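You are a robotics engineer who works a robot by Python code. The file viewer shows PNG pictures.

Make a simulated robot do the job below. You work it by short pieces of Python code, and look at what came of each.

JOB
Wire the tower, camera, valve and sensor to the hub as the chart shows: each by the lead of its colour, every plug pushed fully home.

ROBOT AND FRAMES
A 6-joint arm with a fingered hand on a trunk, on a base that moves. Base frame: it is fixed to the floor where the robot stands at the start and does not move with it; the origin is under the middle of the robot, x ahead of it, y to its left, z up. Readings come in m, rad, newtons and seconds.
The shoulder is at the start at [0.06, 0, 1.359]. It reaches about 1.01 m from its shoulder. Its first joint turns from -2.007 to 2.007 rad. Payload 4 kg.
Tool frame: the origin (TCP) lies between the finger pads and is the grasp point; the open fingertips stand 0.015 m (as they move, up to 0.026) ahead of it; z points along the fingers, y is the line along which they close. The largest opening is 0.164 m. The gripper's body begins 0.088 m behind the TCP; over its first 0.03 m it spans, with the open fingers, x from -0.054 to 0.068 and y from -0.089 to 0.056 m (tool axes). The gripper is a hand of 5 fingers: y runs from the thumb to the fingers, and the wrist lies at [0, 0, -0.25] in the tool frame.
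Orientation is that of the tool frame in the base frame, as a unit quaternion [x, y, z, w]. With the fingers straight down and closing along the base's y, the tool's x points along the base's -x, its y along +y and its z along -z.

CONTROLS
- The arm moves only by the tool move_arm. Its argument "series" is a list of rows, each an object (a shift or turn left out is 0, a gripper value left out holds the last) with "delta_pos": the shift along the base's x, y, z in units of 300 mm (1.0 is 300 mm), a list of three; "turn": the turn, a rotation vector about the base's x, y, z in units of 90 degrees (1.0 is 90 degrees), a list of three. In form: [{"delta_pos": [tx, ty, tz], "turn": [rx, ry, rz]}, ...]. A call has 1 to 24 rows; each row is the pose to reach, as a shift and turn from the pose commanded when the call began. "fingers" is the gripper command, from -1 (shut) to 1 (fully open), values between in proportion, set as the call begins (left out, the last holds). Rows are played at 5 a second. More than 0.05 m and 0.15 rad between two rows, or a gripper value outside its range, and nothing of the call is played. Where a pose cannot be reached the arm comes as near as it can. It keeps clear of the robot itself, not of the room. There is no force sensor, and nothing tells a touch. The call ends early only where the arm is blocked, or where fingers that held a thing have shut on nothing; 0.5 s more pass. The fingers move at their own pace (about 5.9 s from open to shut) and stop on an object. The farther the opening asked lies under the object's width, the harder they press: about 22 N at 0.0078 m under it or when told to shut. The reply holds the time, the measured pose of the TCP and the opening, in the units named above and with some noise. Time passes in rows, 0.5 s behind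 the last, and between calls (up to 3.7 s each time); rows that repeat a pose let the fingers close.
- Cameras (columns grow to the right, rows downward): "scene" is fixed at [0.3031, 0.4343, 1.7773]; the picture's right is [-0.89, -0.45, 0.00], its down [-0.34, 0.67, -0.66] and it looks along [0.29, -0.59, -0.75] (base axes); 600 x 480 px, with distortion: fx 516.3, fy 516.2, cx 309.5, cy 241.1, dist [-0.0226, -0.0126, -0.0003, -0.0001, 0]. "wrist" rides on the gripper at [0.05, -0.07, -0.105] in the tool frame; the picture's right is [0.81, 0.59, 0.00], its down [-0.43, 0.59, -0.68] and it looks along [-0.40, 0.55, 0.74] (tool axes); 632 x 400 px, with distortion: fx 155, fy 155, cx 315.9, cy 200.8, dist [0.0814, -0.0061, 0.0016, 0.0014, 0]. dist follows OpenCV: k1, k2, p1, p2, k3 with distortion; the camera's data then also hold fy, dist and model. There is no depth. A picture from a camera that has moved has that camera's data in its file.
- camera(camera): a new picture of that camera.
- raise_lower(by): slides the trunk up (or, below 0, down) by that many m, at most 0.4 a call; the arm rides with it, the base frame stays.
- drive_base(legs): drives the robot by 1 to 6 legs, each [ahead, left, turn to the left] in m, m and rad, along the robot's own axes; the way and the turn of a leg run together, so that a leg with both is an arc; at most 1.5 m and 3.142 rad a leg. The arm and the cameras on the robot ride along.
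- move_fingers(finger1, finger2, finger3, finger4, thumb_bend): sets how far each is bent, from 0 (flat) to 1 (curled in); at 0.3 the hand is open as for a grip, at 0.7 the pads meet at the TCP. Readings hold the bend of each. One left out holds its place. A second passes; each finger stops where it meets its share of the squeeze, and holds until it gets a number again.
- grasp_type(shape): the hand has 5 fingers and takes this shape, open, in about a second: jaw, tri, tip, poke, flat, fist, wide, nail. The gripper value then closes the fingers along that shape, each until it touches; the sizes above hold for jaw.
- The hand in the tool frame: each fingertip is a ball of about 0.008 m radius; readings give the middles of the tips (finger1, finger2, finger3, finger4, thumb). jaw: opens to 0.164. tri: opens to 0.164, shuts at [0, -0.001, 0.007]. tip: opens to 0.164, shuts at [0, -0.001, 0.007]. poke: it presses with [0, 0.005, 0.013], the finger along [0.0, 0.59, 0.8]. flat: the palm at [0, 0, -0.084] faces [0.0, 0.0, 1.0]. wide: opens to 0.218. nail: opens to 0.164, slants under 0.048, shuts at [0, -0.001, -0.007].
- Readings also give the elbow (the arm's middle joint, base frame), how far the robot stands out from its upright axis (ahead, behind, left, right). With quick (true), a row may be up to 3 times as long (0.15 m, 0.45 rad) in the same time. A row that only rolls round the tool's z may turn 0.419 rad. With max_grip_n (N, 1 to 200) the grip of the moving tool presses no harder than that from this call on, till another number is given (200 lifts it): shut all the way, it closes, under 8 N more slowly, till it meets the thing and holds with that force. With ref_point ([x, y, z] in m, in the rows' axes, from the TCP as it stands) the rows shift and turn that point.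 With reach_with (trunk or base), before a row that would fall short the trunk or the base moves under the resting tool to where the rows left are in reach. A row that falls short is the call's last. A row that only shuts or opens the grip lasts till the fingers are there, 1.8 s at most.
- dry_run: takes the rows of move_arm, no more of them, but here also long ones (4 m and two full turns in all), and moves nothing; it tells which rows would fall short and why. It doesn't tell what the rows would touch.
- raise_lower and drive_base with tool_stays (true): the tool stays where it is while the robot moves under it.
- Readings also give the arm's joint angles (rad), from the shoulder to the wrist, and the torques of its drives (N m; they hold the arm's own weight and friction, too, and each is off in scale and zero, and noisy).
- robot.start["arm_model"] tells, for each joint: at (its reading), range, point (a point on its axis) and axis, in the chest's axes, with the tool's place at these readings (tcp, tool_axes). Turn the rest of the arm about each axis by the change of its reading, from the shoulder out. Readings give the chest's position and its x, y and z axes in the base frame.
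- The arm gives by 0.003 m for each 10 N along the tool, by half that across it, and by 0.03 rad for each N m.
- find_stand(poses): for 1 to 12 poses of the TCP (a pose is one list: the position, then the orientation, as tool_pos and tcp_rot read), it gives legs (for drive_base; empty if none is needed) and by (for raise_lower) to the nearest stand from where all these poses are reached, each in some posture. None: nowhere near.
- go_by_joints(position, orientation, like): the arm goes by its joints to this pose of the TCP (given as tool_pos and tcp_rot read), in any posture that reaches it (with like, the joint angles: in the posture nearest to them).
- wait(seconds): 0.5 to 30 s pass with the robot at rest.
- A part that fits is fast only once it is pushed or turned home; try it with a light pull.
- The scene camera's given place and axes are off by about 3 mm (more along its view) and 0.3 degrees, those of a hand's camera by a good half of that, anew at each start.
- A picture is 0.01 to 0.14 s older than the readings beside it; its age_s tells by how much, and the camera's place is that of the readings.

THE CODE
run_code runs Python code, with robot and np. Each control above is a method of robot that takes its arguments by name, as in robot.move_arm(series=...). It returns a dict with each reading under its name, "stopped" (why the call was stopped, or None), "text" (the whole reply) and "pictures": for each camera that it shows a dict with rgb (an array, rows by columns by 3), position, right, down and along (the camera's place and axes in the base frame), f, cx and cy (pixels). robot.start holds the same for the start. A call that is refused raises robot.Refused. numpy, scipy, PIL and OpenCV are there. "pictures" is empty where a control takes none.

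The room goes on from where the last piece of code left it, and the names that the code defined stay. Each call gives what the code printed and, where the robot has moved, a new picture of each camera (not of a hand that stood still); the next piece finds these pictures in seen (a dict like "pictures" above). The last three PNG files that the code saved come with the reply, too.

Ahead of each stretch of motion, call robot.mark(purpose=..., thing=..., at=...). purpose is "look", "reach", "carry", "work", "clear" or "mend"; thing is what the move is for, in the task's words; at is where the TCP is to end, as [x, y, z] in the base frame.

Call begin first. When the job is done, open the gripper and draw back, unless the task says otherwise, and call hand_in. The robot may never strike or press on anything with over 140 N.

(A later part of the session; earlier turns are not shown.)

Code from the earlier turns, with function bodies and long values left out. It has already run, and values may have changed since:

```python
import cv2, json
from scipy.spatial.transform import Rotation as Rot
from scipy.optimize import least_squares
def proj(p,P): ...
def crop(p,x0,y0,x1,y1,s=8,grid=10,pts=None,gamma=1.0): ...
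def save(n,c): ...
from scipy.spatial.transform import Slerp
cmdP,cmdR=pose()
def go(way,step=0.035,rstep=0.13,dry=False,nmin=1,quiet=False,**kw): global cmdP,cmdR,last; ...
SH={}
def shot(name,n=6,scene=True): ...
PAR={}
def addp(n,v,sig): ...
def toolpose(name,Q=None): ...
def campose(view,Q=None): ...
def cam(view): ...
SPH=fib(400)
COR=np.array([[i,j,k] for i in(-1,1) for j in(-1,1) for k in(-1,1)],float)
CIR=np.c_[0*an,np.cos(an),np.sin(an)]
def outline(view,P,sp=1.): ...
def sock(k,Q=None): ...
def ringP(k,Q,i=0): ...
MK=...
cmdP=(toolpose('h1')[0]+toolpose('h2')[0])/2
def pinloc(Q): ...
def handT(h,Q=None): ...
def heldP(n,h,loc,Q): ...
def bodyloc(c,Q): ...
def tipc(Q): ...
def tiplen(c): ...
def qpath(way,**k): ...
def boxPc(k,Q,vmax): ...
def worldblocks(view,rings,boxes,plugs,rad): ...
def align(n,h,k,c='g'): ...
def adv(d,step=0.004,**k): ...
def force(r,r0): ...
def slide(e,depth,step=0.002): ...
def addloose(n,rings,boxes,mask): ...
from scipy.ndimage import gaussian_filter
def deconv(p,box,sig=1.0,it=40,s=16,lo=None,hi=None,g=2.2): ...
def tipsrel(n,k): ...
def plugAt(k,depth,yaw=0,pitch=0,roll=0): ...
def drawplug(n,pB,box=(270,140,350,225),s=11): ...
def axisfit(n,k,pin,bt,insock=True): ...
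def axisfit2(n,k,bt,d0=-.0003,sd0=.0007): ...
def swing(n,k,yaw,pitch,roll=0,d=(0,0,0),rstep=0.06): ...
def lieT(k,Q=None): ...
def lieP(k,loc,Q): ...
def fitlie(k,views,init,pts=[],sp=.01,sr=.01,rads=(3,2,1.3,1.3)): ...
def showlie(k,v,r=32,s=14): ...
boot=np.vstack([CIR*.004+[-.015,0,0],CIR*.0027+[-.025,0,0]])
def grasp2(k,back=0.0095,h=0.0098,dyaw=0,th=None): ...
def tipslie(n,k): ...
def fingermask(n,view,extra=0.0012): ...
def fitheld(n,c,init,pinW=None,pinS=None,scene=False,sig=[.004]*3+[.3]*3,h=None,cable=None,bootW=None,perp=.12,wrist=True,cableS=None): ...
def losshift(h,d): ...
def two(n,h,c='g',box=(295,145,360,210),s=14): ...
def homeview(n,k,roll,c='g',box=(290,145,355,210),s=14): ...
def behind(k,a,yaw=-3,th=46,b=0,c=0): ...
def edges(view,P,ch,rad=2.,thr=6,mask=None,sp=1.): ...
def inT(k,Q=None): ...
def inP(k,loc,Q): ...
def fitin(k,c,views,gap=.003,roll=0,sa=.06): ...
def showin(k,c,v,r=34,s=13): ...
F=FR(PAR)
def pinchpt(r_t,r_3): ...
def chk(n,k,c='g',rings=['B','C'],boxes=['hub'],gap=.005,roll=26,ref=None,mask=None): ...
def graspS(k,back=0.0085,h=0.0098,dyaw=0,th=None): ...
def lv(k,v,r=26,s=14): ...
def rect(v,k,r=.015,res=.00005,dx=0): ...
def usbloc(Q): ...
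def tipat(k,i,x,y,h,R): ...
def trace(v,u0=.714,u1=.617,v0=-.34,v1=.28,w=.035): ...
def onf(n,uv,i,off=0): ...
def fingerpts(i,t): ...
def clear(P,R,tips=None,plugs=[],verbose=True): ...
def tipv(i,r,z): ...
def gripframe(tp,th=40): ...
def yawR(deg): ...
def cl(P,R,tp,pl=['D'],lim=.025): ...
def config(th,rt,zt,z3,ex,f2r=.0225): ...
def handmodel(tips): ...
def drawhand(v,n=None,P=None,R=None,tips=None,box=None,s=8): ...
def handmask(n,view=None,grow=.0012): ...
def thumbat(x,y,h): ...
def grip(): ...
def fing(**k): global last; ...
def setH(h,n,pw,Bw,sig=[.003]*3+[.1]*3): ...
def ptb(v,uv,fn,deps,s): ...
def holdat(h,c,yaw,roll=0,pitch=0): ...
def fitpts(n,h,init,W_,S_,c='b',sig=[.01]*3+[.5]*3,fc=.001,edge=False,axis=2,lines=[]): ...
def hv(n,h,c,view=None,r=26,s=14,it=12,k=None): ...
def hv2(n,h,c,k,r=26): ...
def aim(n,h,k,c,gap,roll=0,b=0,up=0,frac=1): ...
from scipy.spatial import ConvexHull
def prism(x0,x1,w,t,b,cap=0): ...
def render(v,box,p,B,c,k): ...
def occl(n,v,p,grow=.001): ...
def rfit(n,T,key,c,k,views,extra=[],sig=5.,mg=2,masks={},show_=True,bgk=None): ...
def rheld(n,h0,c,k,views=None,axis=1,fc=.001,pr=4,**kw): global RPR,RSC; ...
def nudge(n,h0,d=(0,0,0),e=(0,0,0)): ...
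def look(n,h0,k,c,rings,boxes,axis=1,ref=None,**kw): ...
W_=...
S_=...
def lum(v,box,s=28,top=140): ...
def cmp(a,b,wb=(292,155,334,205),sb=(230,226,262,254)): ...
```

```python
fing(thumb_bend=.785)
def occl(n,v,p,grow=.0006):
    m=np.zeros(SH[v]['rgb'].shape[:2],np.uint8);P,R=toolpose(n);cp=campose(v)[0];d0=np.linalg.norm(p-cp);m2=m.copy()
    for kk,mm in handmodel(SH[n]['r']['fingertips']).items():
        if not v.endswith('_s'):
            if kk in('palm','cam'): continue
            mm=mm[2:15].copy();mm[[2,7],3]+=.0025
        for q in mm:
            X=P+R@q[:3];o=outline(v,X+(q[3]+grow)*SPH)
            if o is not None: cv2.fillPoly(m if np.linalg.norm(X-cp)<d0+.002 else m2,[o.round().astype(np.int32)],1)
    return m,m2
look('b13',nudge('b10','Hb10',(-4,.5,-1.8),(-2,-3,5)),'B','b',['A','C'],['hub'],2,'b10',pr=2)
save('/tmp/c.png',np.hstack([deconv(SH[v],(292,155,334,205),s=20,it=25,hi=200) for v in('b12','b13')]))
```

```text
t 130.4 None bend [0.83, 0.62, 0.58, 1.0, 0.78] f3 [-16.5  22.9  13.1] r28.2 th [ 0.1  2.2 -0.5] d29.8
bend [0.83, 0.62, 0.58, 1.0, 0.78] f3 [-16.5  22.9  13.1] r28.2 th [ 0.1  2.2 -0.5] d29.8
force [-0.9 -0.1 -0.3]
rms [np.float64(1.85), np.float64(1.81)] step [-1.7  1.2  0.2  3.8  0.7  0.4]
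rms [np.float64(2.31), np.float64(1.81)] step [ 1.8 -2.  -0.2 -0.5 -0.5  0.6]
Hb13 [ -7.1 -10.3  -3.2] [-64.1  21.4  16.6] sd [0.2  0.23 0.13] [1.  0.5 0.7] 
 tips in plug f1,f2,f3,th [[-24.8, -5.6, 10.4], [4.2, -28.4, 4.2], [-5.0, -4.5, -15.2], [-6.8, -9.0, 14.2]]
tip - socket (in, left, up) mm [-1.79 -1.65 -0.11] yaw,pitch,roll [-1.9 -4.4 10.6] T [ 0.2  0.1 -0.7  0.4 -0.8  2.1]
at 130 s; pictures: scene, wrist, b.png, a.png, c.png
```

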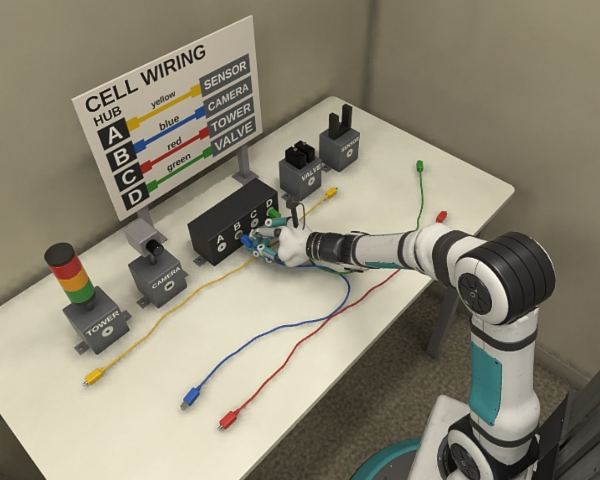

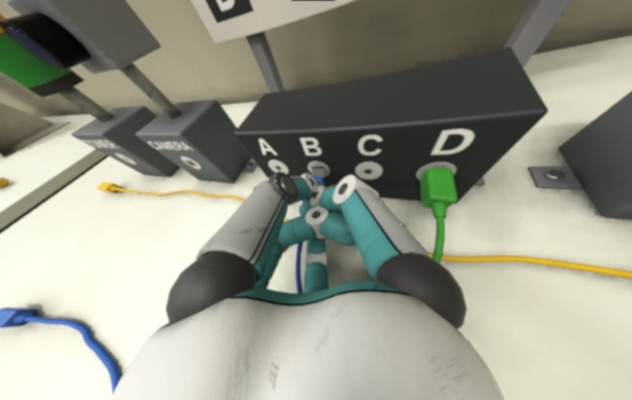

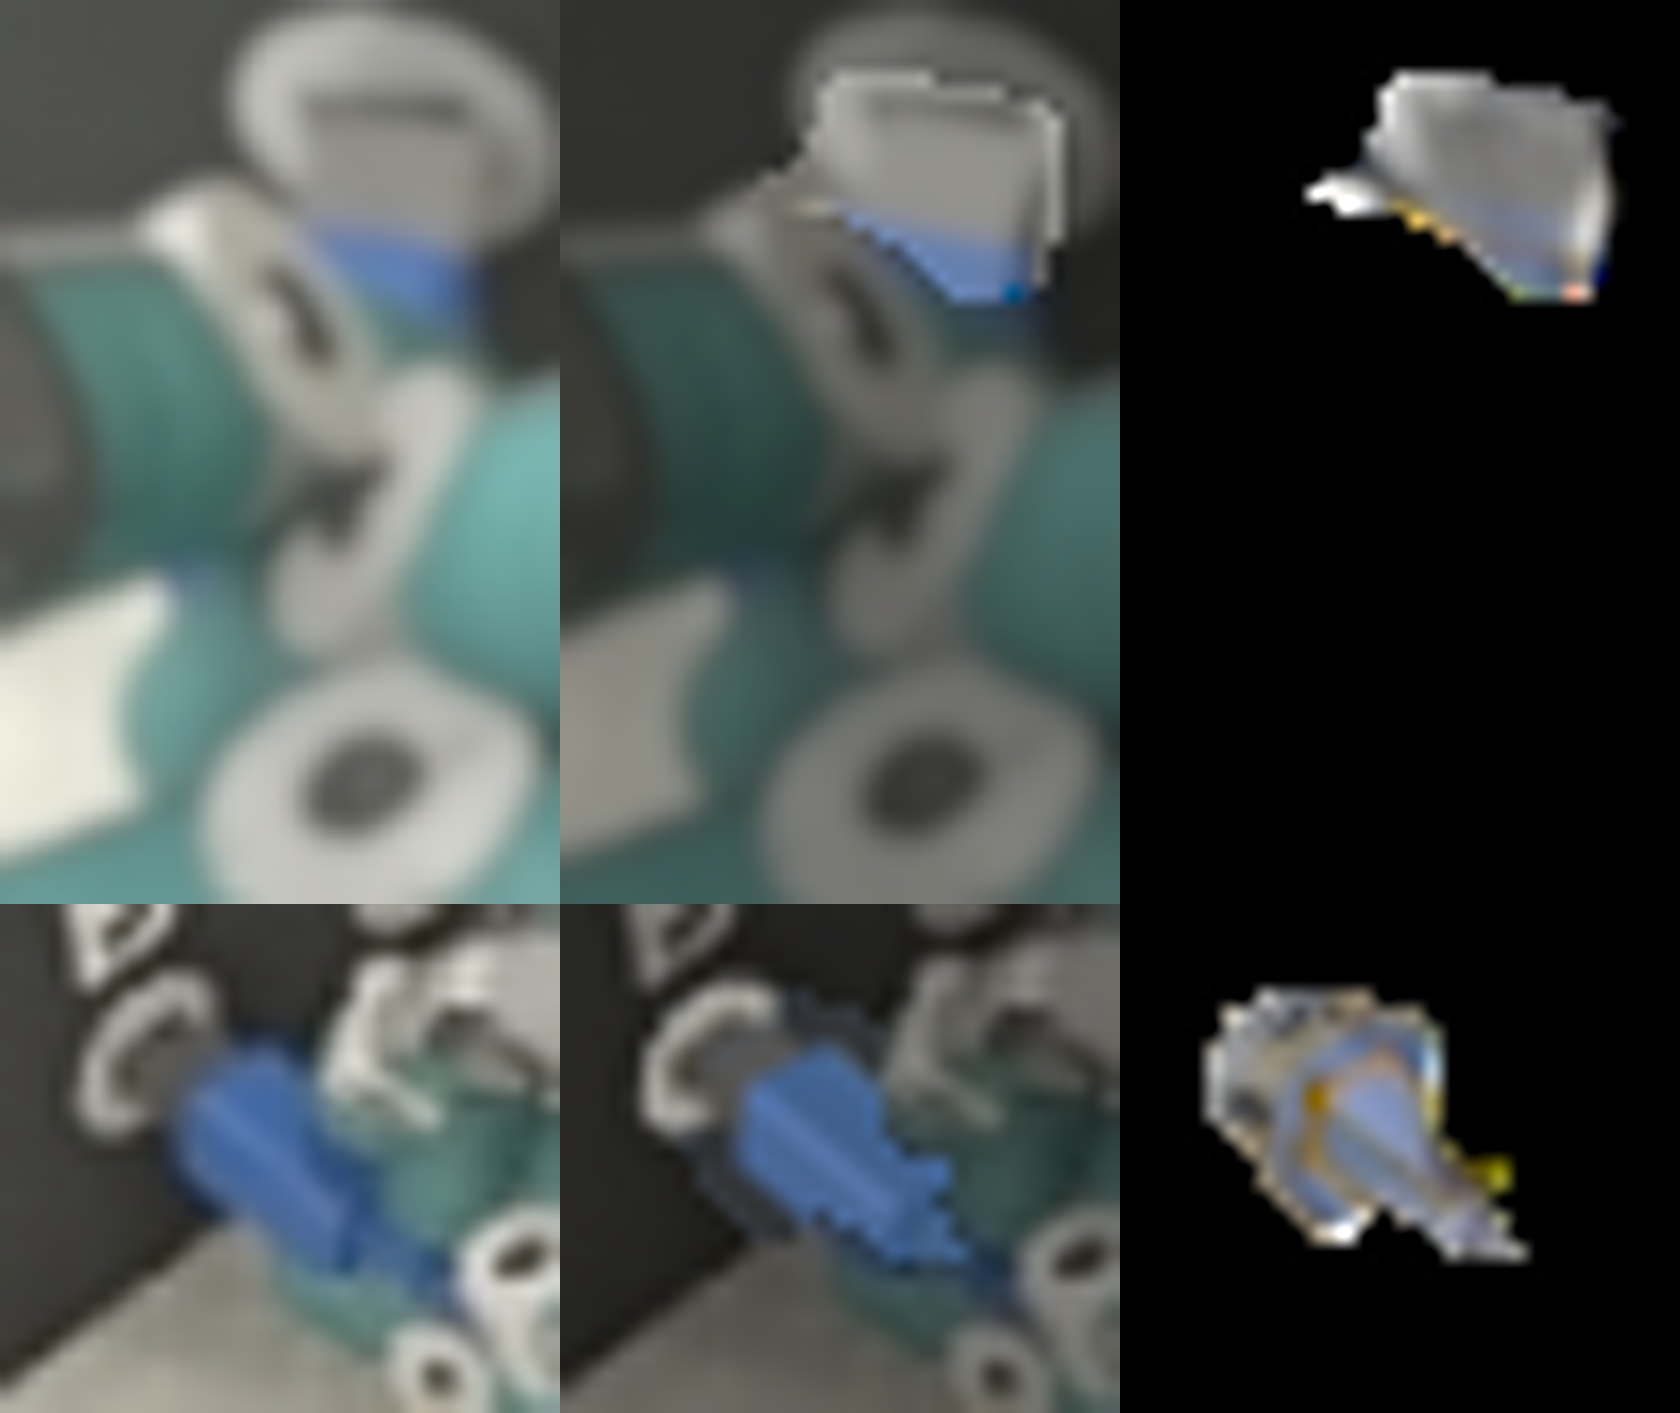

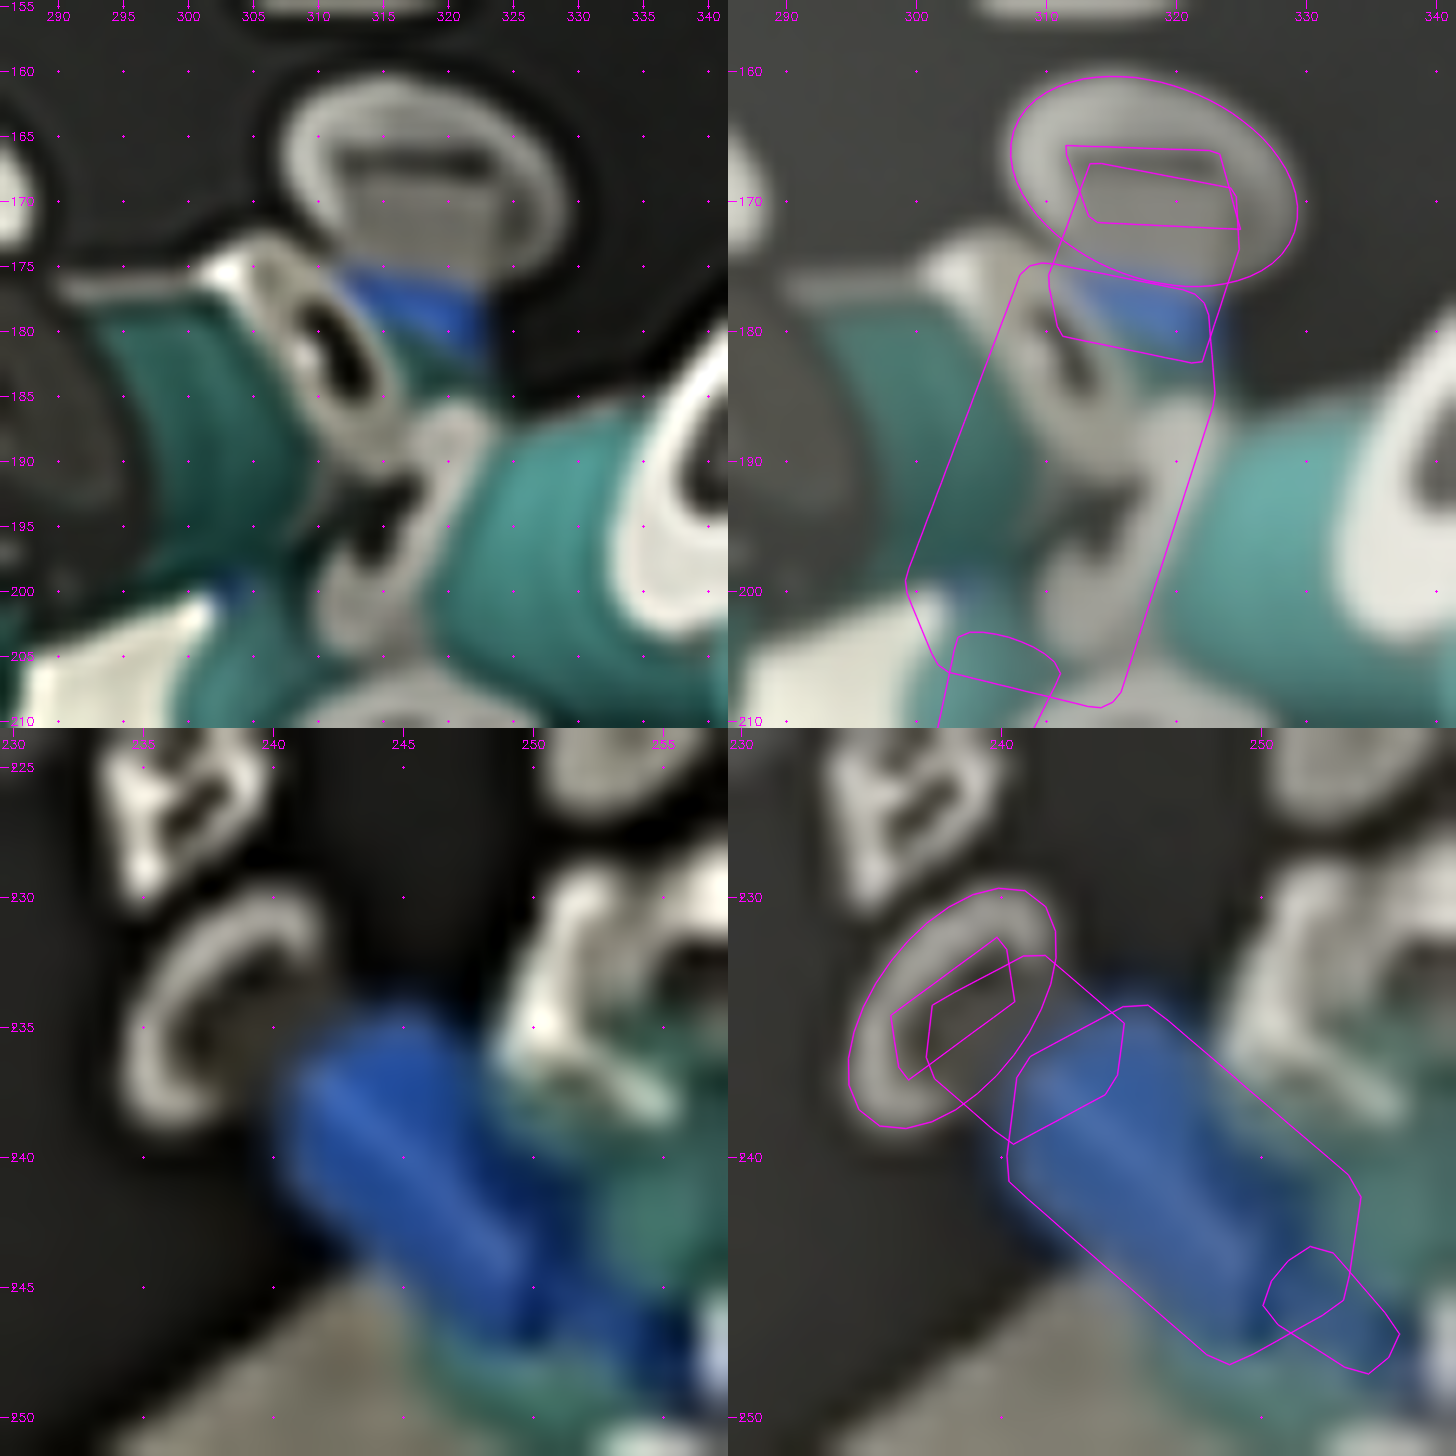

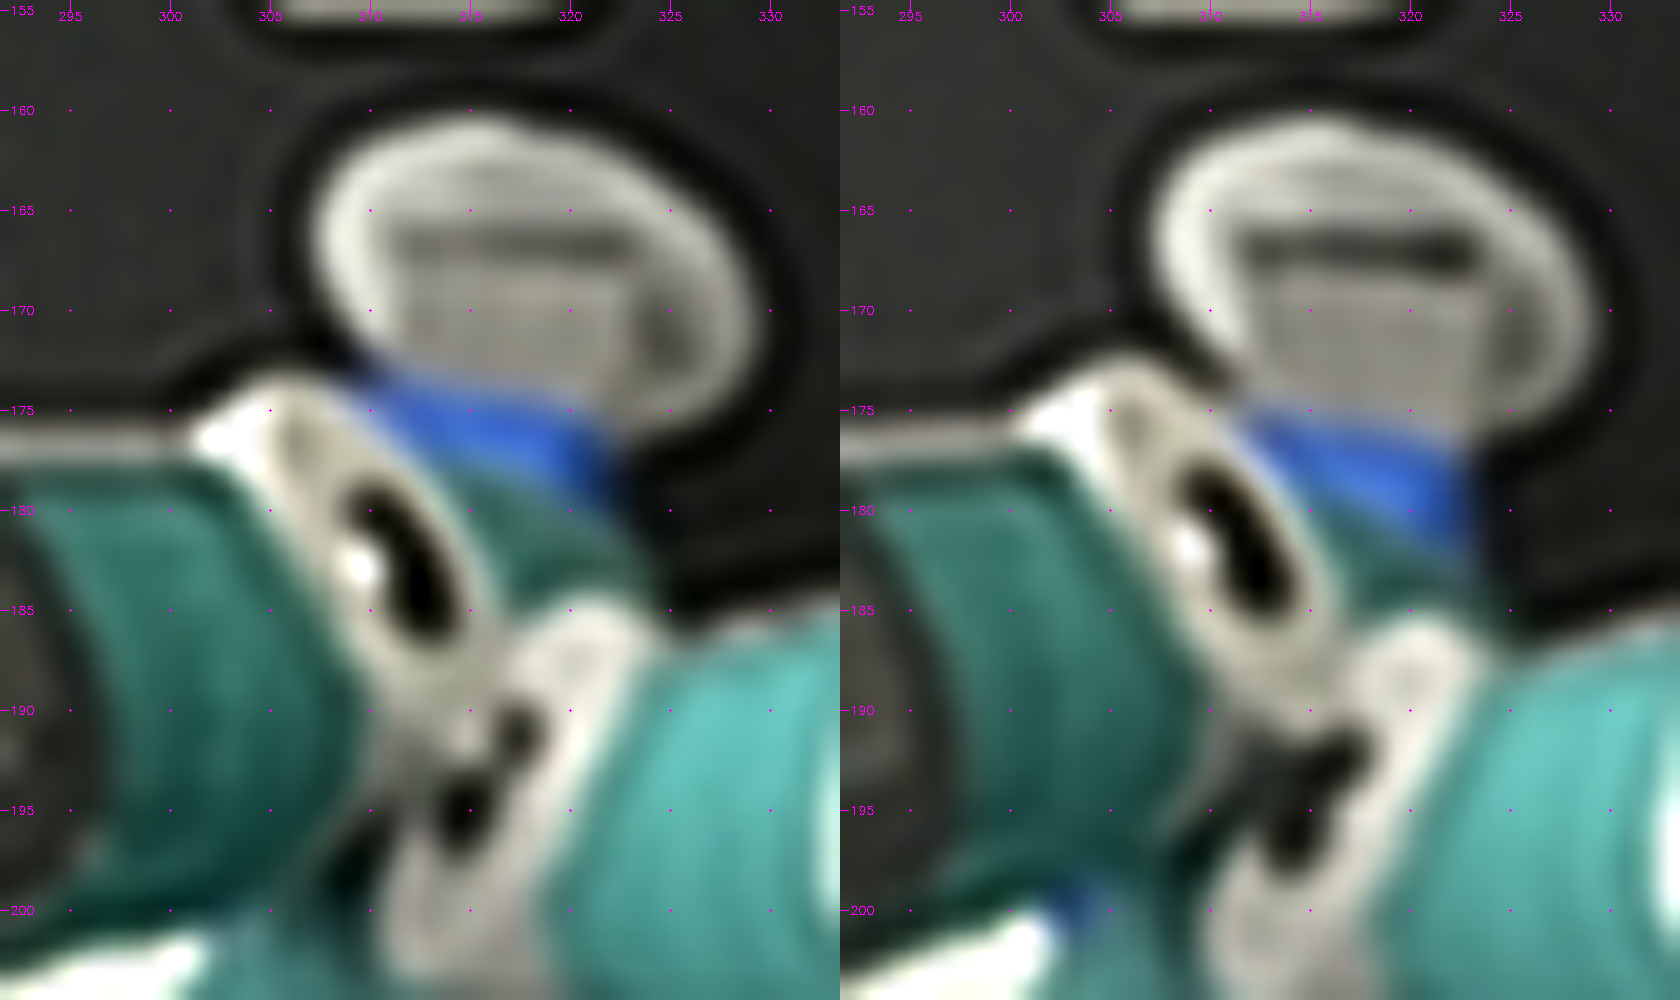

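```python
Pt,Rt=aim('b13','Hb13','B','b',.0025,roll=1,b=-.0008)
Rt=Slerp([0,1],Rot.from_matrix([cmdR,Rt]))(.9).as_matrix();a_,B_=handT('Hb13');tl=a_+B_[:,0]*tiplen('b')
Pt=cmdP+cmdR@tl+F@[-.0007,.0007,0]-Rt@tl
go([(Pt,Rt)],rstep=.06,quiet=True);grip();shot('b14',10);addloose('b14',['A','C'],['hub'],handmask('b14')|MK['g39'])
def render(v,box,p,B,c,k,o2=(0,0)):
    x0,y0,x1,y1=box;cm=cam(v);o=(campose(v)[0]-p)@B;H,W=(y1-y0),(x1-x0);lay=[]
    GR=np.stack(np.meshgrid(x0+(np.arange(W*3)-1)/3-o2[0],y0+(np.arange(H*3)-1)/3-o2[1]),-1)
    def poly(X,hull=False):
        uv=proj(cm,X)
        if hull: uv=uv[ConvexHull(uv).vertices]
        if len(uv)>32: uv=uv[np.linspace(0,len(uv),32,endpoint=False).astype(int)]
        e=np.roll(uv,-1,0)-uv;l=np.linalg.norm(e,axis=1);uv=uv[l>1e-6];e=e[l>1e-6]/l[l>1e-6,None];N=np.c_[e[:,1],-e[:,0]]
        if ((uv-uv.mean(0))*N).sum()<0:N=-N
        return np.clip(.5-(GR@N.T-(uv*N).sum(1)).max(-1)*3,0,1)
    def clip(X):
        if not k: return X
        d=np.maximum((X-sock(k))@F[:,0],0)/(B[:,0]@F[:,0]);return X-d[:,None]*B[:,0]
    if k:
        s=sock(k);lay.append(('bgface',poly(s+np.array([[0,.035,.04],[0,-.035,.04],[0,-.035,-.0446],[0,.035,-.0446]])@F.T)))
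        lay.append(('bgring',poly(ringP(k,PAR),1)));lay.append(('bgring2',poly(s+(ringP(k,PAR)-s)*.72,1)))
        lay.append(('bghole',poly(ringP(k,PAR,1) if c!='b' else s+(COR*[1e-6,.00665,.0045])@F.T,1)))
    a0,a1=proj(cm,p+np.outer([-.015,.015],B[:,0]));gr=np.clip((GR-a0)@(a1-a0)/((a1-a0)@(a1-a0)),-.5,1.5)*.5+.25
    def faces(nm,Fc,grad):
        sil=poly(clip(p+np.vstack([f for f,_ in Fc])@B.T),1);L=[]
        for i,(f,n) in enumerate(Fc):
            if (o-f[0])@n>0:
                l=poly(clip(p+f@B.T));L+=[(nm+str(i)+'a',l*gr),(nm+str(i)+'b',l*(1-gr))] if grad and i<8 and i%2 else [(nm+str(i),l)]
        lay.append((L,sil,sum(l for _,l in L)+1e-9))
    def nose():
        if c=='b': l,w,t=PAR['usb'];faces('n',prism(.014,.015+l,w,t,0),0)
        else: lay.append(('pin',poly(clip(p+pinloc(PAR)@B.T),1)))
    def body(): faces('b',prism(-.0145,.0145,.0076,.0076,.0013),1)
    def tail(): lay.append(('cab',poly(p+np.vstack([CIR[::4]*.002+[x,0,0] for x in(-.024,-.034)])@B.T,1)));lay.append(('boot',poly(p+boot@B.T,1)))
    for f in((nose,body,tail) if o[0]<0 else (tail,body,nose)): f()
    out={'bg':np.ones(GR.shape[:2])}
    for L in lay:
        a=L[1]
        for q in out: out[q]=out[q]*(1-a)
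        if len(L)==2: out[L[0]]=a
        else:
            for nm,l in L[0]: out[nm]=a*l/L[2]
    A=np.stack(list(out.values()),-1).astype(np.float32);gb=lambda A,s:gaussian_filter(A,(s,s,0),mode='nearest')
    if v.endswith('_s'): g=gb(A,3*.5)[1::3,1::3];return list(out),g+.6*(g-gb(g,1.1)),gb(g,1.1)
    g=gb(A,3*.95)[1::3,1::3];return list(out),g,gb(g,.6)
def rfit(n,T,key,c,k,views,extra=[],sig=4.,mg=2,masks={},show_=True):
    D=[];p,B=T(PAR)
    for v in views:
        X=p+np.vstack([bodyloc(c,PAR),usbloc(PAR) if c=='b' else pinloc(PAR),boot])@B.T
        if k: X=np.vstack([X,ringP(k,PAR)])
        uv=proj(cam(v),X);box=(*(uv.min(0)-5).astype(int),*(uv.max(0)+7).astype(int))
        x0,y0,x1,y1=box;nm,L,_=render(v,box,p,B,c,k);pl=(L[...,[not q.startswith('bg') for q in nm]].sum(-1)>.4).astype(np.uint8);al=(L[...,[q not in('bg','bgface') for q in nm]].sum(-1)>.4).astype(np.uint8)
        m,m2=occl(n,v,p);m=m|masks.get(v,0)
        if not v.endswith('_s'): m=cv2.dilate(m,np.ones((3,3),np.uint8))
        ok=((cv2.dilate(pl,np.ones((2*mg+1,)*2,np.uint8))|cv2.dilate(al,np.ones((3,3),np.uint8)))>0)&(m[y0:y1,x0:x1]==0)&~((m2[y0:y1,x0:x1]>0)&(cv2.erode(pl,np.ones((3,3),np.uint8))==0))
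        g=1. if v.endswith('_s') else 1.6;im=SH[v]['rgbf'][y0:y1,x0:x1]/255.;D.append((v,box,ok,im,g))
    D=[d for d in D if d[2].sum()>25];YC=np.array([[.3,.59,.11],[-.17,-.33,.5],[.5,-.42,-.08]])
    def one(d,Q,o2,full=False):
        v,box,ok,im,g=d;_,L,C=render(v,box,*T(Q),c,k,o2);y=im[ok]**g@YC.T;w=(1/(g*(im[ok].mean(1)+.05)**(g-1)))[:,None];out=[];r=[]
        for M,yy in((L,y[:,:1]),(C,y[:,1:])):
            A=M[ok];col=np.linalg.lstsq(np.vstack([A*w,.1*np.eye(A.shape[1])]),np.vstack([yy*w,.1*np.tile(yy.mean(0),(A.shape[1],1))]),rcond=None)[0];r.append(((A@col-yy)*w*255/sig).ravel())
            if full: out.append(M@col)
        if full: return np.clip(np.concatenate(out,-1)@np.linalg.inv(YC).T,0,1)**(1/g)
        return np.r_[r[0],.8*r[1]]
    x0_=PAR[key].copy();N=len(x0_);sc=RSC
    def res(x):
        Q=dict(PAR);Q[key]=x0_+x[:N]*sc;return np.concatenate([one(d,Q,x[N+2*i:N+2*i+2]*.5) for i,d in enumerate(D)]+[f(Q) for f in extra]+[x[:N]/RPR,x[N:]/(.6 if k else .05)])
    def jac(x): r0=res(x);return np.stack([(res(x+.05*e)-r0)/.05 for e in np.eye(len(x))],1)
    s=least_squares(res,np.zeros(N+2*len(D)),loss='soft_l1',f_scale=1.5,jac=jac,max_nfev=8)
    PAR[key]=x0_+s.x[:N]*sc;sd=np.sqrt(np.diag(np.linalg.inv(s.jac.T@s.jac)))[:N]*sc;ims=[];rms=[]
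    for i,d in enumerate(D):
        o2=s.x[N+2*i:N+2*i+2]*.5;v,box,ok,im,g=d;r=one(d,PAR,o2,True);f=lambda a:cv2.resize((np.clip(a,0,1)**.7*255).astype(np.uint8),(420,int(420*a.shape[0]/a.shape[1])),interpolation=cv2.INTER_CUBIC)
        ims.append(np.hstack([f(im),f(np.where(ok[...,None],r,im*.5)),f(np.where(ok[...,None],.37+(im-r)*3,0))]));rms.append(float(np.sqrt((one(d,PAR,o2)**2).mean()).round(2)))
    if show_: save('/tmp/b.png',np.vstack(ims))
    print('rms',rms,'step',s.x.round(1));return sd
rheld('b14','Hb13','b','B',axis=2,pr=2);hv2('b14','Hb14','b','B')
for n in('b10','b11','b12'): rheld(n,'H'+n if n!='b12' else 'Hb13','b','B',axis=2,pr=2,show_=False)
```

```text
rows 3 err mm uvz [ 0.8 -0.1 -0. ] mrad [-2.8  0.6 -0.4]
bend [0.83, 0.62, 0.58, 1.0, 0.78] f3 [-16.9  22.2  12. ] r27.9 th [ 0.6  1.2 -0.2] d29.9
rms [1.58, 1.98] step [ 2.7 -2.6  0.2 -0.6  1.2  1.6 -1.  -0.4 -0.2 -0. ]
rms [1.46, 2.01] step [ 0.3 -0.3 -0.4 -0.4 -0.5  0.1 -1.  -0.4 -0.2 -0.1]
Hb14 [ -4.1 -13.2  -3.4] [-66.4  23.2  20.4] sd [0.22 0.25 0.13] [0.8 0.4 0.8] 
 tips in plug f1,f2,f3,th [[-26.2, -1.9, 14.6], [1.1, -26.7, 5.5], [-8.6, -0.9, -11.1], [-7.7, -7.3, 18.1]]
tip - socket (in, left, up) mm [-0.88 -1.69 -1.69] yaw,pitch,roll [ 2.7 -3.2 -1.8] T [-0.1 -0.1 -0.7  1.1 -0.7  3.3]
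rms [1.18, 0.99] step [ 1.3 -1.3  0.2  0.7 -0.3  0.5 -0.9 -0.5 -0.3  0. ]
rms [1.17, 1.0] step [ 0.  -0.1 -0.   0.  -0.1  0.1 -0.9 -0.5 -0.3  0. ]
Hb10 [-2.4 -8.5 -3.8] [-76.1  22.8  12.7] sd [0.25 0.22 0.11] [0.8 0.3 0.7] 
 tips in plug f1,f2,f3,th [[-28.3, -7.2, 9.6], [-0.8, -27.5, -1.8], [-8.9, -0.4, -13.7], [-11.8, -7.6, 15.9]]
tip - socket (in, left, up) mm [ 0.17 -2.03 -1.44] yaw,pitch,roll [-1.6 -0.6  0.1] T [ 0.  -0.3 -0.3  0.1 -0.3  2.5]
rms [1.26, 1.08] step [ 1.  -1.3  0.2  0.3  0.6  1.3 -0.4 -0.5 -0.3 -0.1]
rms [1.27, 1.07] step [-0.4  0.3 -0.1 -0.1 -0.3 -0.4 -0.5 -0.5 -0.3 -0.1]
Hb11 [-6.7 -8.6 -3.5] [-74.8  19.6  15. ] sd [0.38 0.39 0.14] [0.6 0.4 1.1] 
 tips in plug f1,f2,f3,th [[-22.0, -8.6, 10.1], [4.4, -28.9, -2.2], [-5.2, -2.4, -12.7], [-4.6, -6.9, 17.9]]
tip - socket (in, left, up) mm [ 1.25 -0.22  0.19] yaw,pitch,roll [-4.1 -3.2  0.6] T [ 0.5 -0.6  0.1  0.  -1.   3. ]
rms [1.32, 0.96] step [ 2.3 -0.9 -0.4 -2.8  0.2 -0.2 -1.  -0.6 -0.3 -0. ]
rms [1.3, 0.97] step [-0.   0.   0.1 -0.1  0.  -0.1 -1.  -0.6 -0.3 -0. ]
Hb12 [ -4.8 -11.2  -3.5] [-70.6  21.9  15.9] sd [0.31 0.29 0.12] [0.8 0.3 0.9] 
 tips in plug f1,f2,f3,th [[-26.1, -6.3, 11.1], [2.1, -27.8, 2.4], [-6.8, -1.7, -12.8], [-6.1, -8.1, 15.5]]
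tip - socket (in, left, up) mm [ 0.42 -2.23 -1.76] yaw,pitch,roll [-1.7 -3.6  4.4] T [ 0.3  0.2 -0.8  0.6 -0.8  1.8]
at 131 s; pictures: scene, wrist, b.png, a.png
```

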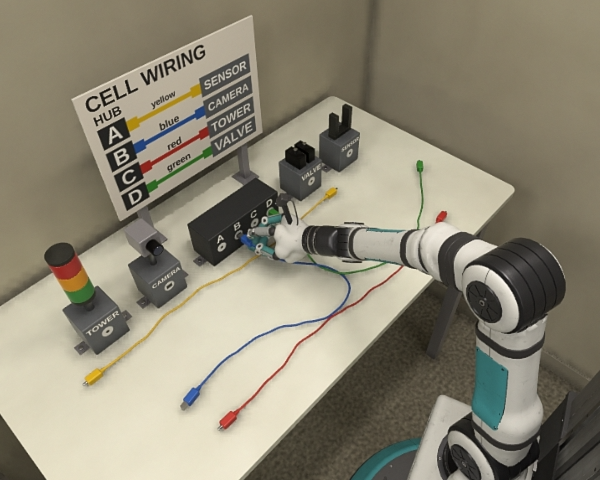

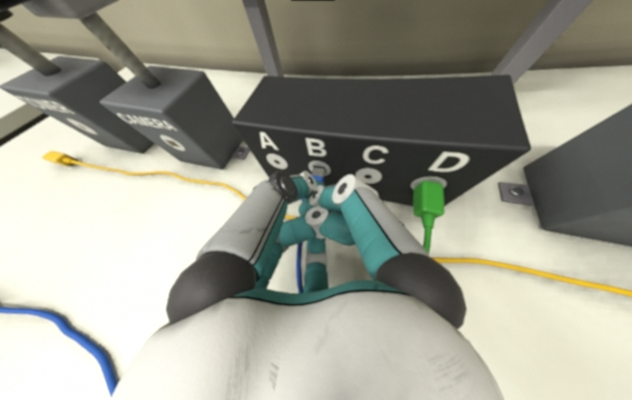

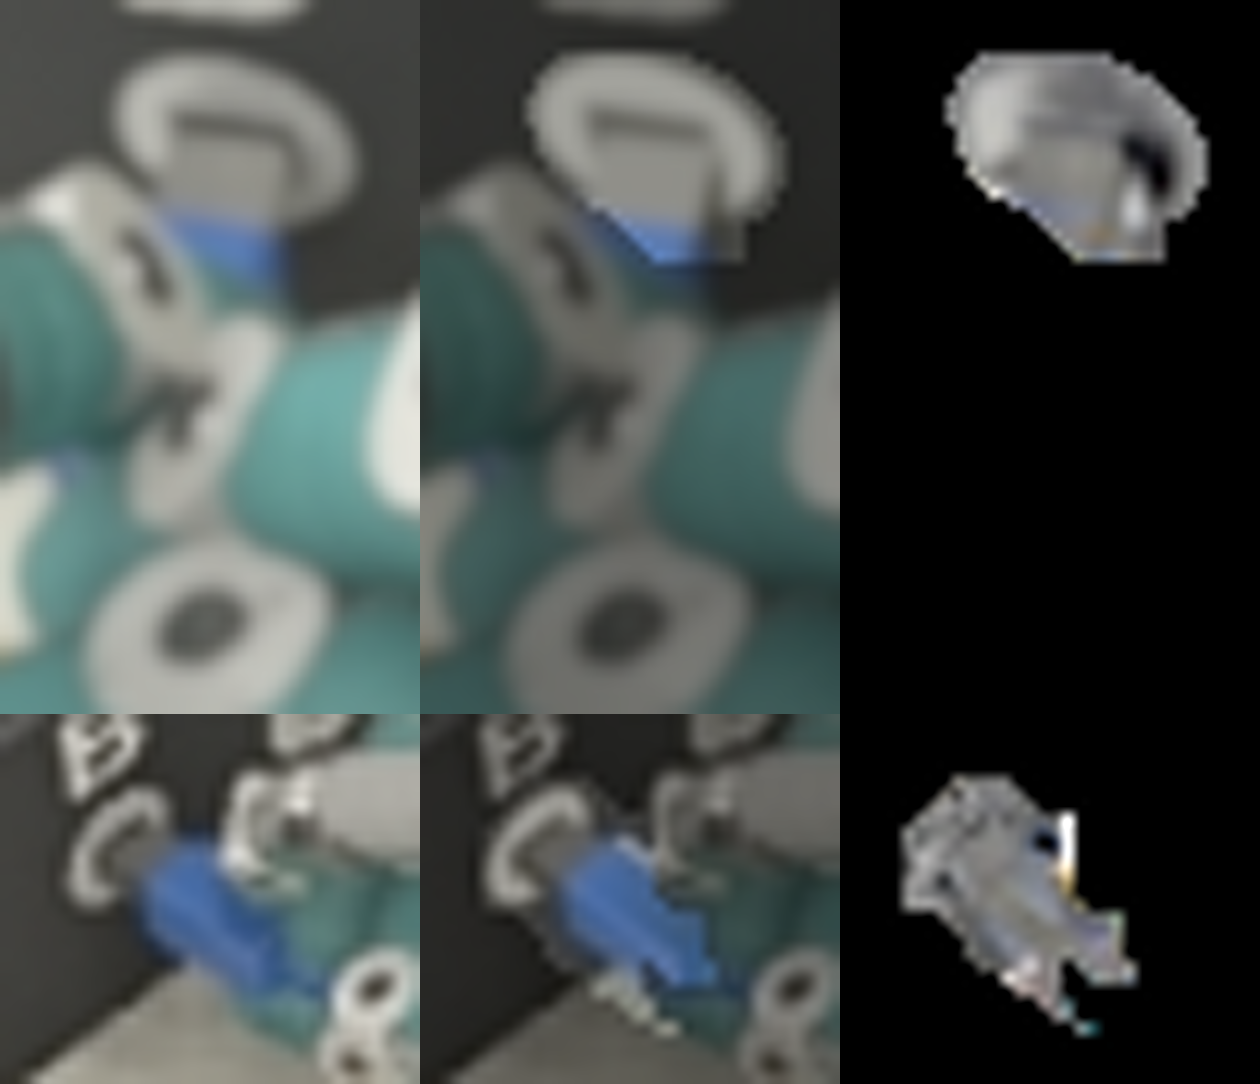

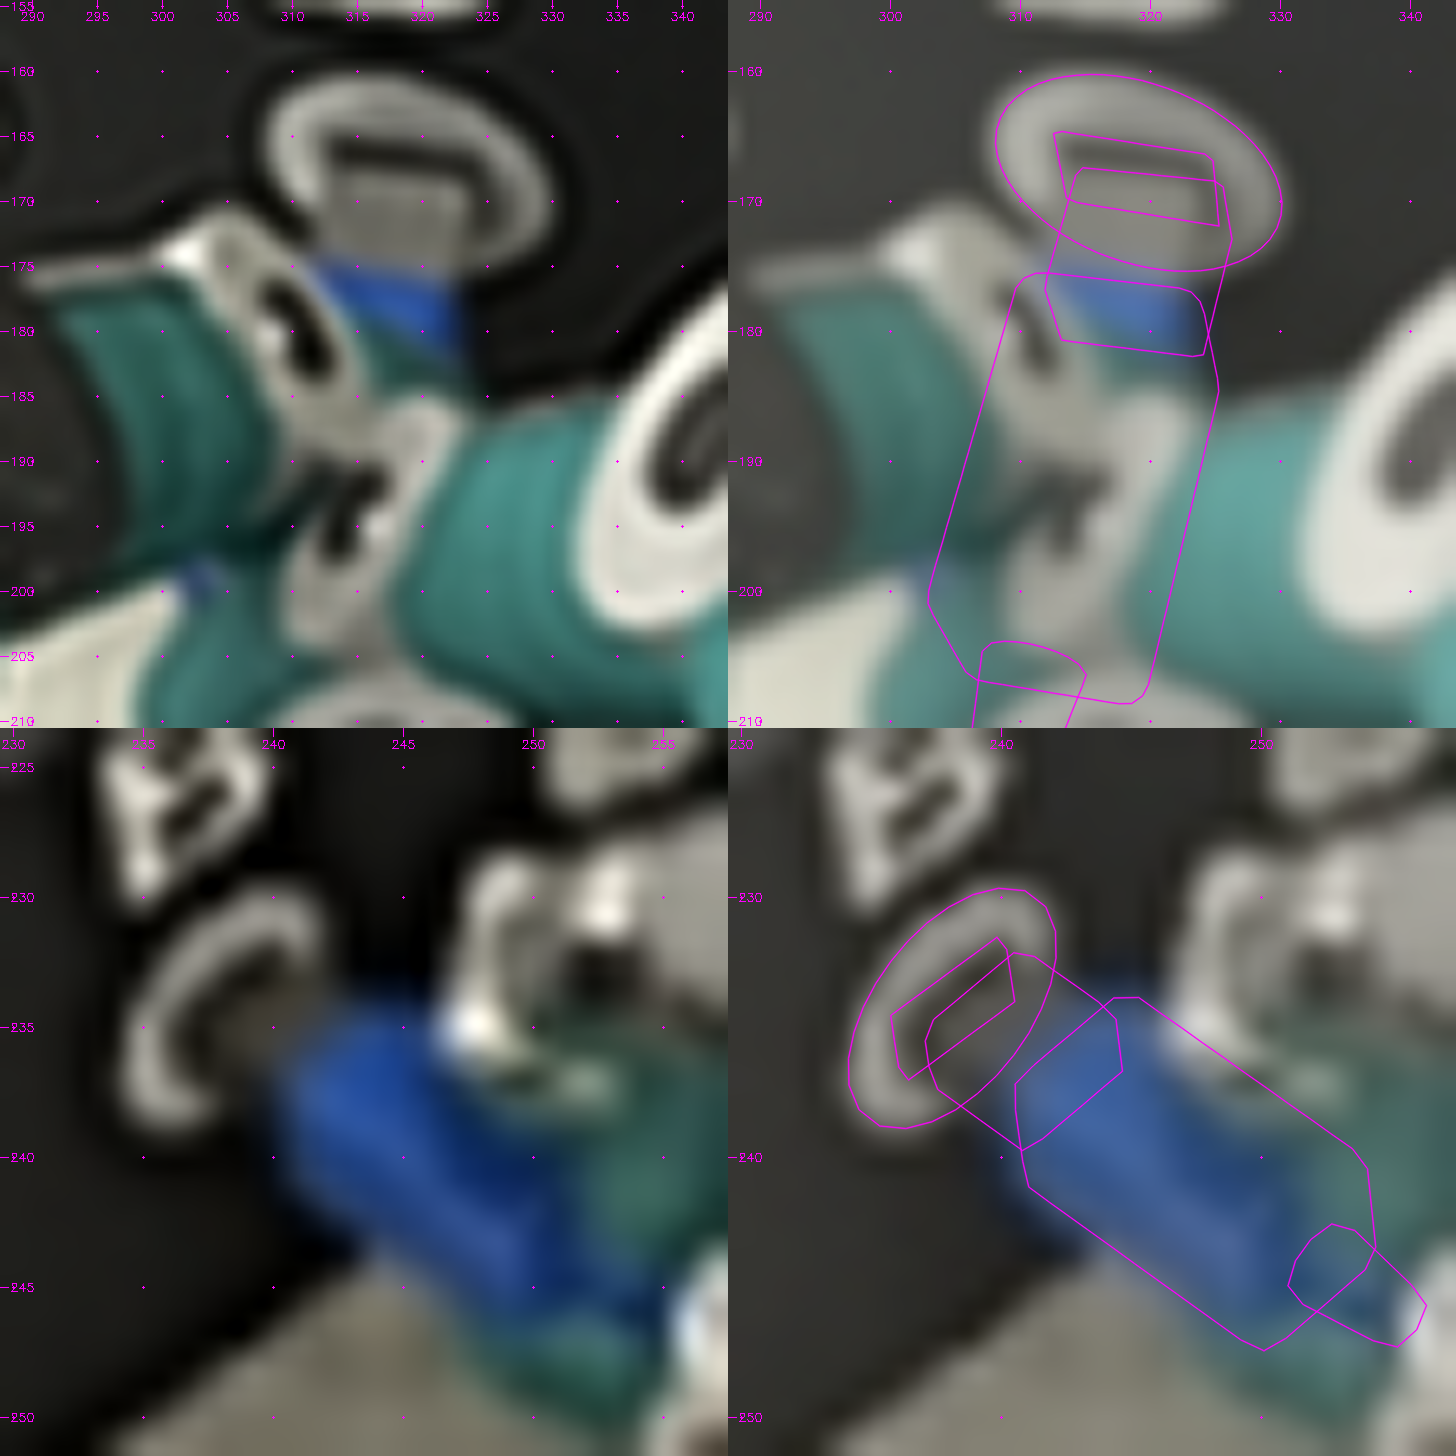

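```python
def rheld(n,h0,c,k,views=None,axis=1,fc=.0006,pr=4,W_=[],**kw):
    global RSC,RPR
    h='H'+n;addp(h,np.array(PAR[h0] if isinstance(h0,str) else h0).copy(),[.01]*3+[.3]*3);RSC=np.array([.001]*3+[.04]*3);RPR=pr;tp=np.array(SH[n]['r']['fingertips'])
    ex=[lambda Q:np.tile([((tp[2]+tp[4])/2-handT(h,Q)[0])@handT(h,Q)[1][:,axis]/fc],6)]
    ex+=[lambda Q,uv=uv,x=x,s=s:np.tile((proj(cam(n),heldP(n,h,np.array(x)/1e3,Q))[0]-uv)/s,6) for uv,x,s in W_]
    for i in range(2): sd=rfit(n,lambda Q:(heldP(n,h,np.zeros(3),Q),toolpose(n)[1]@handT(h,Q)[1]),h,c,k,views or [n,n+'_s'],ex,**kw)
    a,B=handT(h);print(h,(PAR[h][:3]*1e3).round(1),np.degrees(PAR[h][3:]).round(1),'sd',(sd[:3]*1e3).round(2),np.degrees(sd[3:]).round(1),[f(PAR)[:2].round(1).tolist() for f in ex],'\n tips in plug f1,f2,f3,th',((tp[[0,1,2,4]]-a)@B*1e3).round(1).tolist())
    if k: return align(n,h,k,c)
rheld('b14','Hb13','b','B',['b14_s'],axis=2,pr=2,W_=[((312.8,167.3),(26.5,6,4),.4),((323.7,168.9),(26.5,-6,4),.3),((322.3,176.8),(14.3,-7,7),.4),((301,199.5),(-14.3,7,7),.8)]);hv2('b14','Hb14','b','B')
rheld('b10','Hb10','b','B',['b10_s'],axis=2,pr=2,W_=[((312.8,164.2),(26.5,6,4),.5),((323.7,164.5),(26.5,-6,4),.4),((321.5,171.2),(14.3,-7,7),.4),((324.8,182),(14.3,-7,-7),.8)],show_=False)
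rheld('b11','Hb11','b','B',['b11_s'],axis=2,pr=2,W_=[((319.5,173.6),(14.3,-7,7),.4),((297,194),(-14.3,7,7),.5),((322.8,183),(14.3,-7,-7),1.)],show_=False)
```

```text
rms [1.98] step [ 0.4 -0.4  0.5 -0.3  1.4  0.3 -0.2 -0.1]
rms [1.99] step [-0.1  0.1  0.1  0.3  0.1 -0.  -0.2 -0. ]
Hb14 [ -6.7 -10.5  -2.6] [-64.   24.9  17.2] sd [0.16 0.16 0.11] [0.8 0.3 0.5] [[0.4, 0.4], [-0.5, -0.0], [0.7, -0.2], [-0.3, 0.3], [-0.5, 0.7]] 
 tips in plug f1,f2,f3,th [[-25.2, -2.4, 10.1], [2.5, -27.8, 4.2], [-6.1, -3.0, -14.5], [-6.9, -7.6, 15.0]]
tip - socket (in, left, up) mm [-2.8  -0.23 -0.18] yaw,pitch,roll [3.1 0.1 1.8] T [-0.1 -0.1 -0.7  1.1 -0.7  3.3]
rms [0.94] step [-1.6  1.3 -0.   0.6  0.8  0.6 -0.2 -0.1]
rms [0.95] step [-0.  -0.   0.  -0.   0.   0.  -0.3 -0.1]
Hb10 [-4.  -7.2 -3.8] [-74.7  24.7  14.1] sd [0.18 0.16 0.1 ] [0.8 0.3 0.4] [[-0.3, -0.3], [0.4, -0.2], [0.6, -0.1], [-0.3, 1.2], [-1.0, -1.7]] 
 tips in plug f1,f2,f3,th [[-27.3, -6.9, 8.6], [-0.7, -28.4, -2.8], [-7.9, -1.1, -15.1], [-10.8, -7.9, 14.7]]
tip - socket (in, left, up) mm [-1.01 -0.12  0.37] yaw,pitch,roll [ 0.6 -1.3  0.9] T [ 0.  -0.3 -0.3  0.1 -0.3  2.5]
rms [1.11] step [-0.2  2.  -0.2 -1.6  0.1 -2.2 -0.3 -0.1]
rms [1.1] step [ 0.1  0.   0.  -0.3  0.4 -0.4 -0.3 -0.2]
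Hb11 [-6.7 -6.6 -3.7] [-79.1  20.8   8.9] sd [0.23 0.18 0.16] [1.  0.5 0.6] [[-0.1, -0.1], [2.3, -0.2], [-2.4, 1.5], [0.6, 0.1]] 
 tips in plug f1,f2,f3,th [[-23.1, -9.4, 5.6], [4.5, -29.2, -4.8], [-4.1, -2.4, -15.2], [-6.7, -8.0, 15.1]]
tip - socket (in, left, up) mm [ 1.66  0.11 -0.62] yaw,pitch,roll [-4.3  2.6 -1.6] T [ 0.5 -0.6  0.1  0.  -1.   3. ]
at 131 s; pictures: b.png, a.png
```

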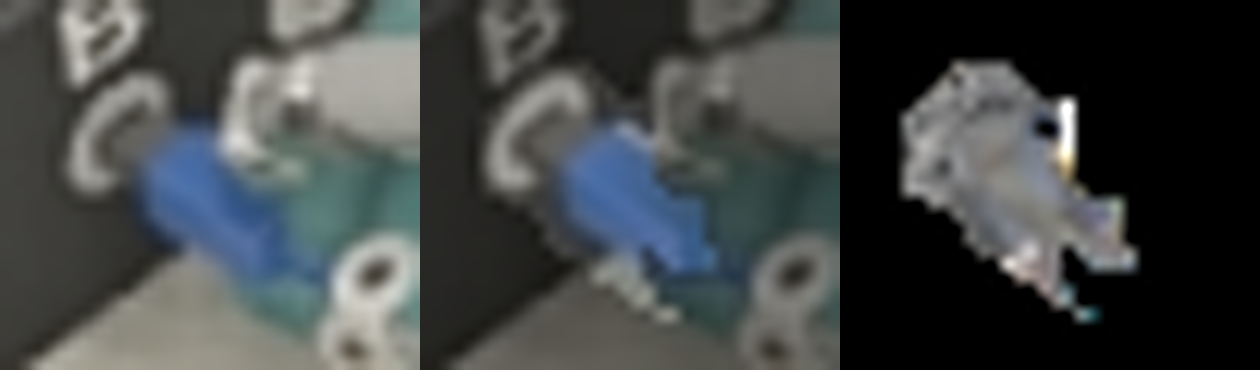

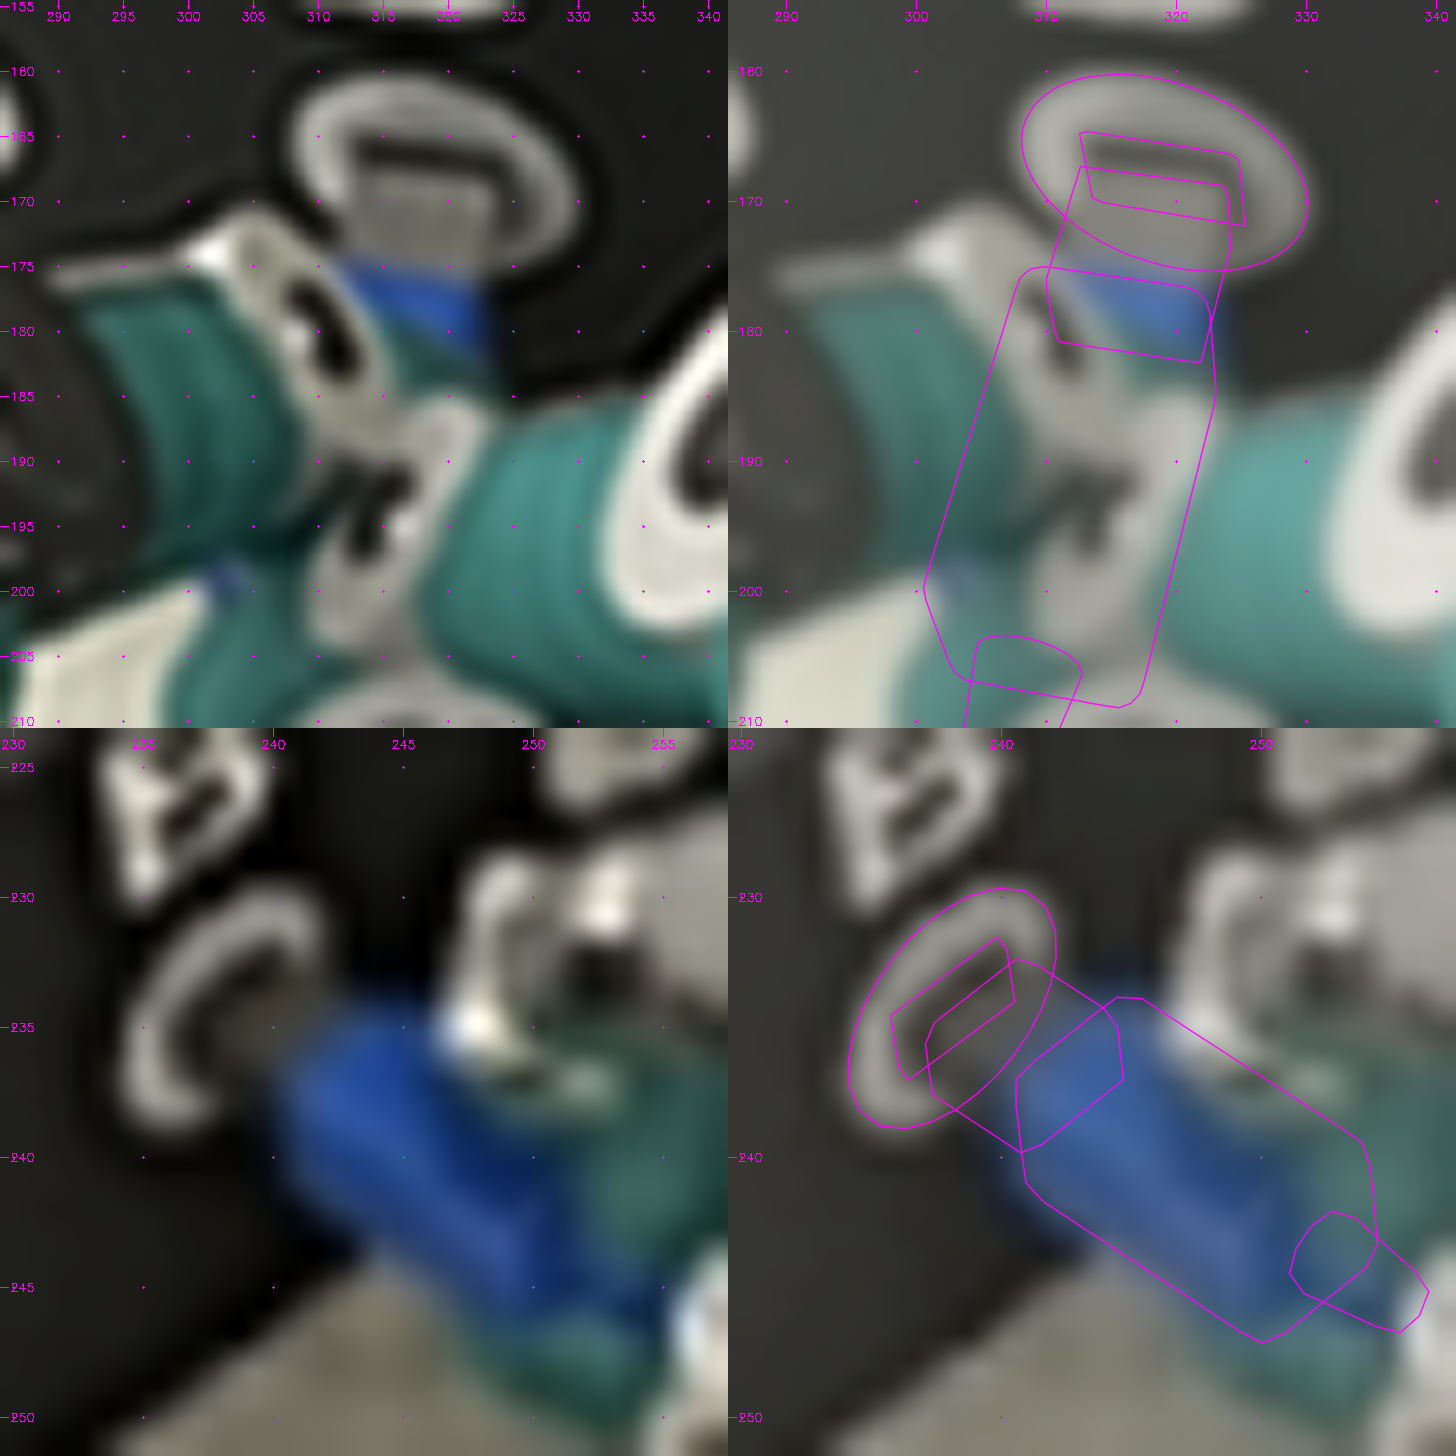

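```python
go([(cmdP+F@[.0045,0,.0002],cmdR,.002),(cmdP+F@[.0095,.001,.0002],cmdR,.0017)],quiet=True)
grip();shot('b15',8);addloose('b15',['A','C'],['hub'],handmask('b15')|MK['g39']);print(force(last,SH['b14']['r']));tipsrel('b14','B');tipsrel('b15','B')
cmp('b14','b15')
```

```text
rows 6 err mm uvz [-0.5 -0.7  0.3] mrad [-1.8  1.2 -1.8]
bend [0.83, 0.62, 0.58, 1.0, 0.77] f3 [-16.6  23.6  12.8] r28.9 th [ 0.   1.9 -0.7] d30.5
[4.1 0.4 1.2]
b14 tips rel. socket f1,f2,f3,th [[-54.2, -5.7, 9.9], [-25.3, -29.4, 3.2], [-35.2, -4.5, -14.7], [-35.7, -10.0, 14.7]] mid [-35.5  -7.3  -0. ]
b15 tips rel. socket f1,f2,f3,th [[-45.7, -5.0, 10.6], [-16.8, -28.7, 3.8], [-26.1, -4.5, -15.4], [-28.0, -9.4, 14.7]] mid [-27.   -7.   -0.4]
at 133 s; pictures: scene, wrist, a.png, b.png
```

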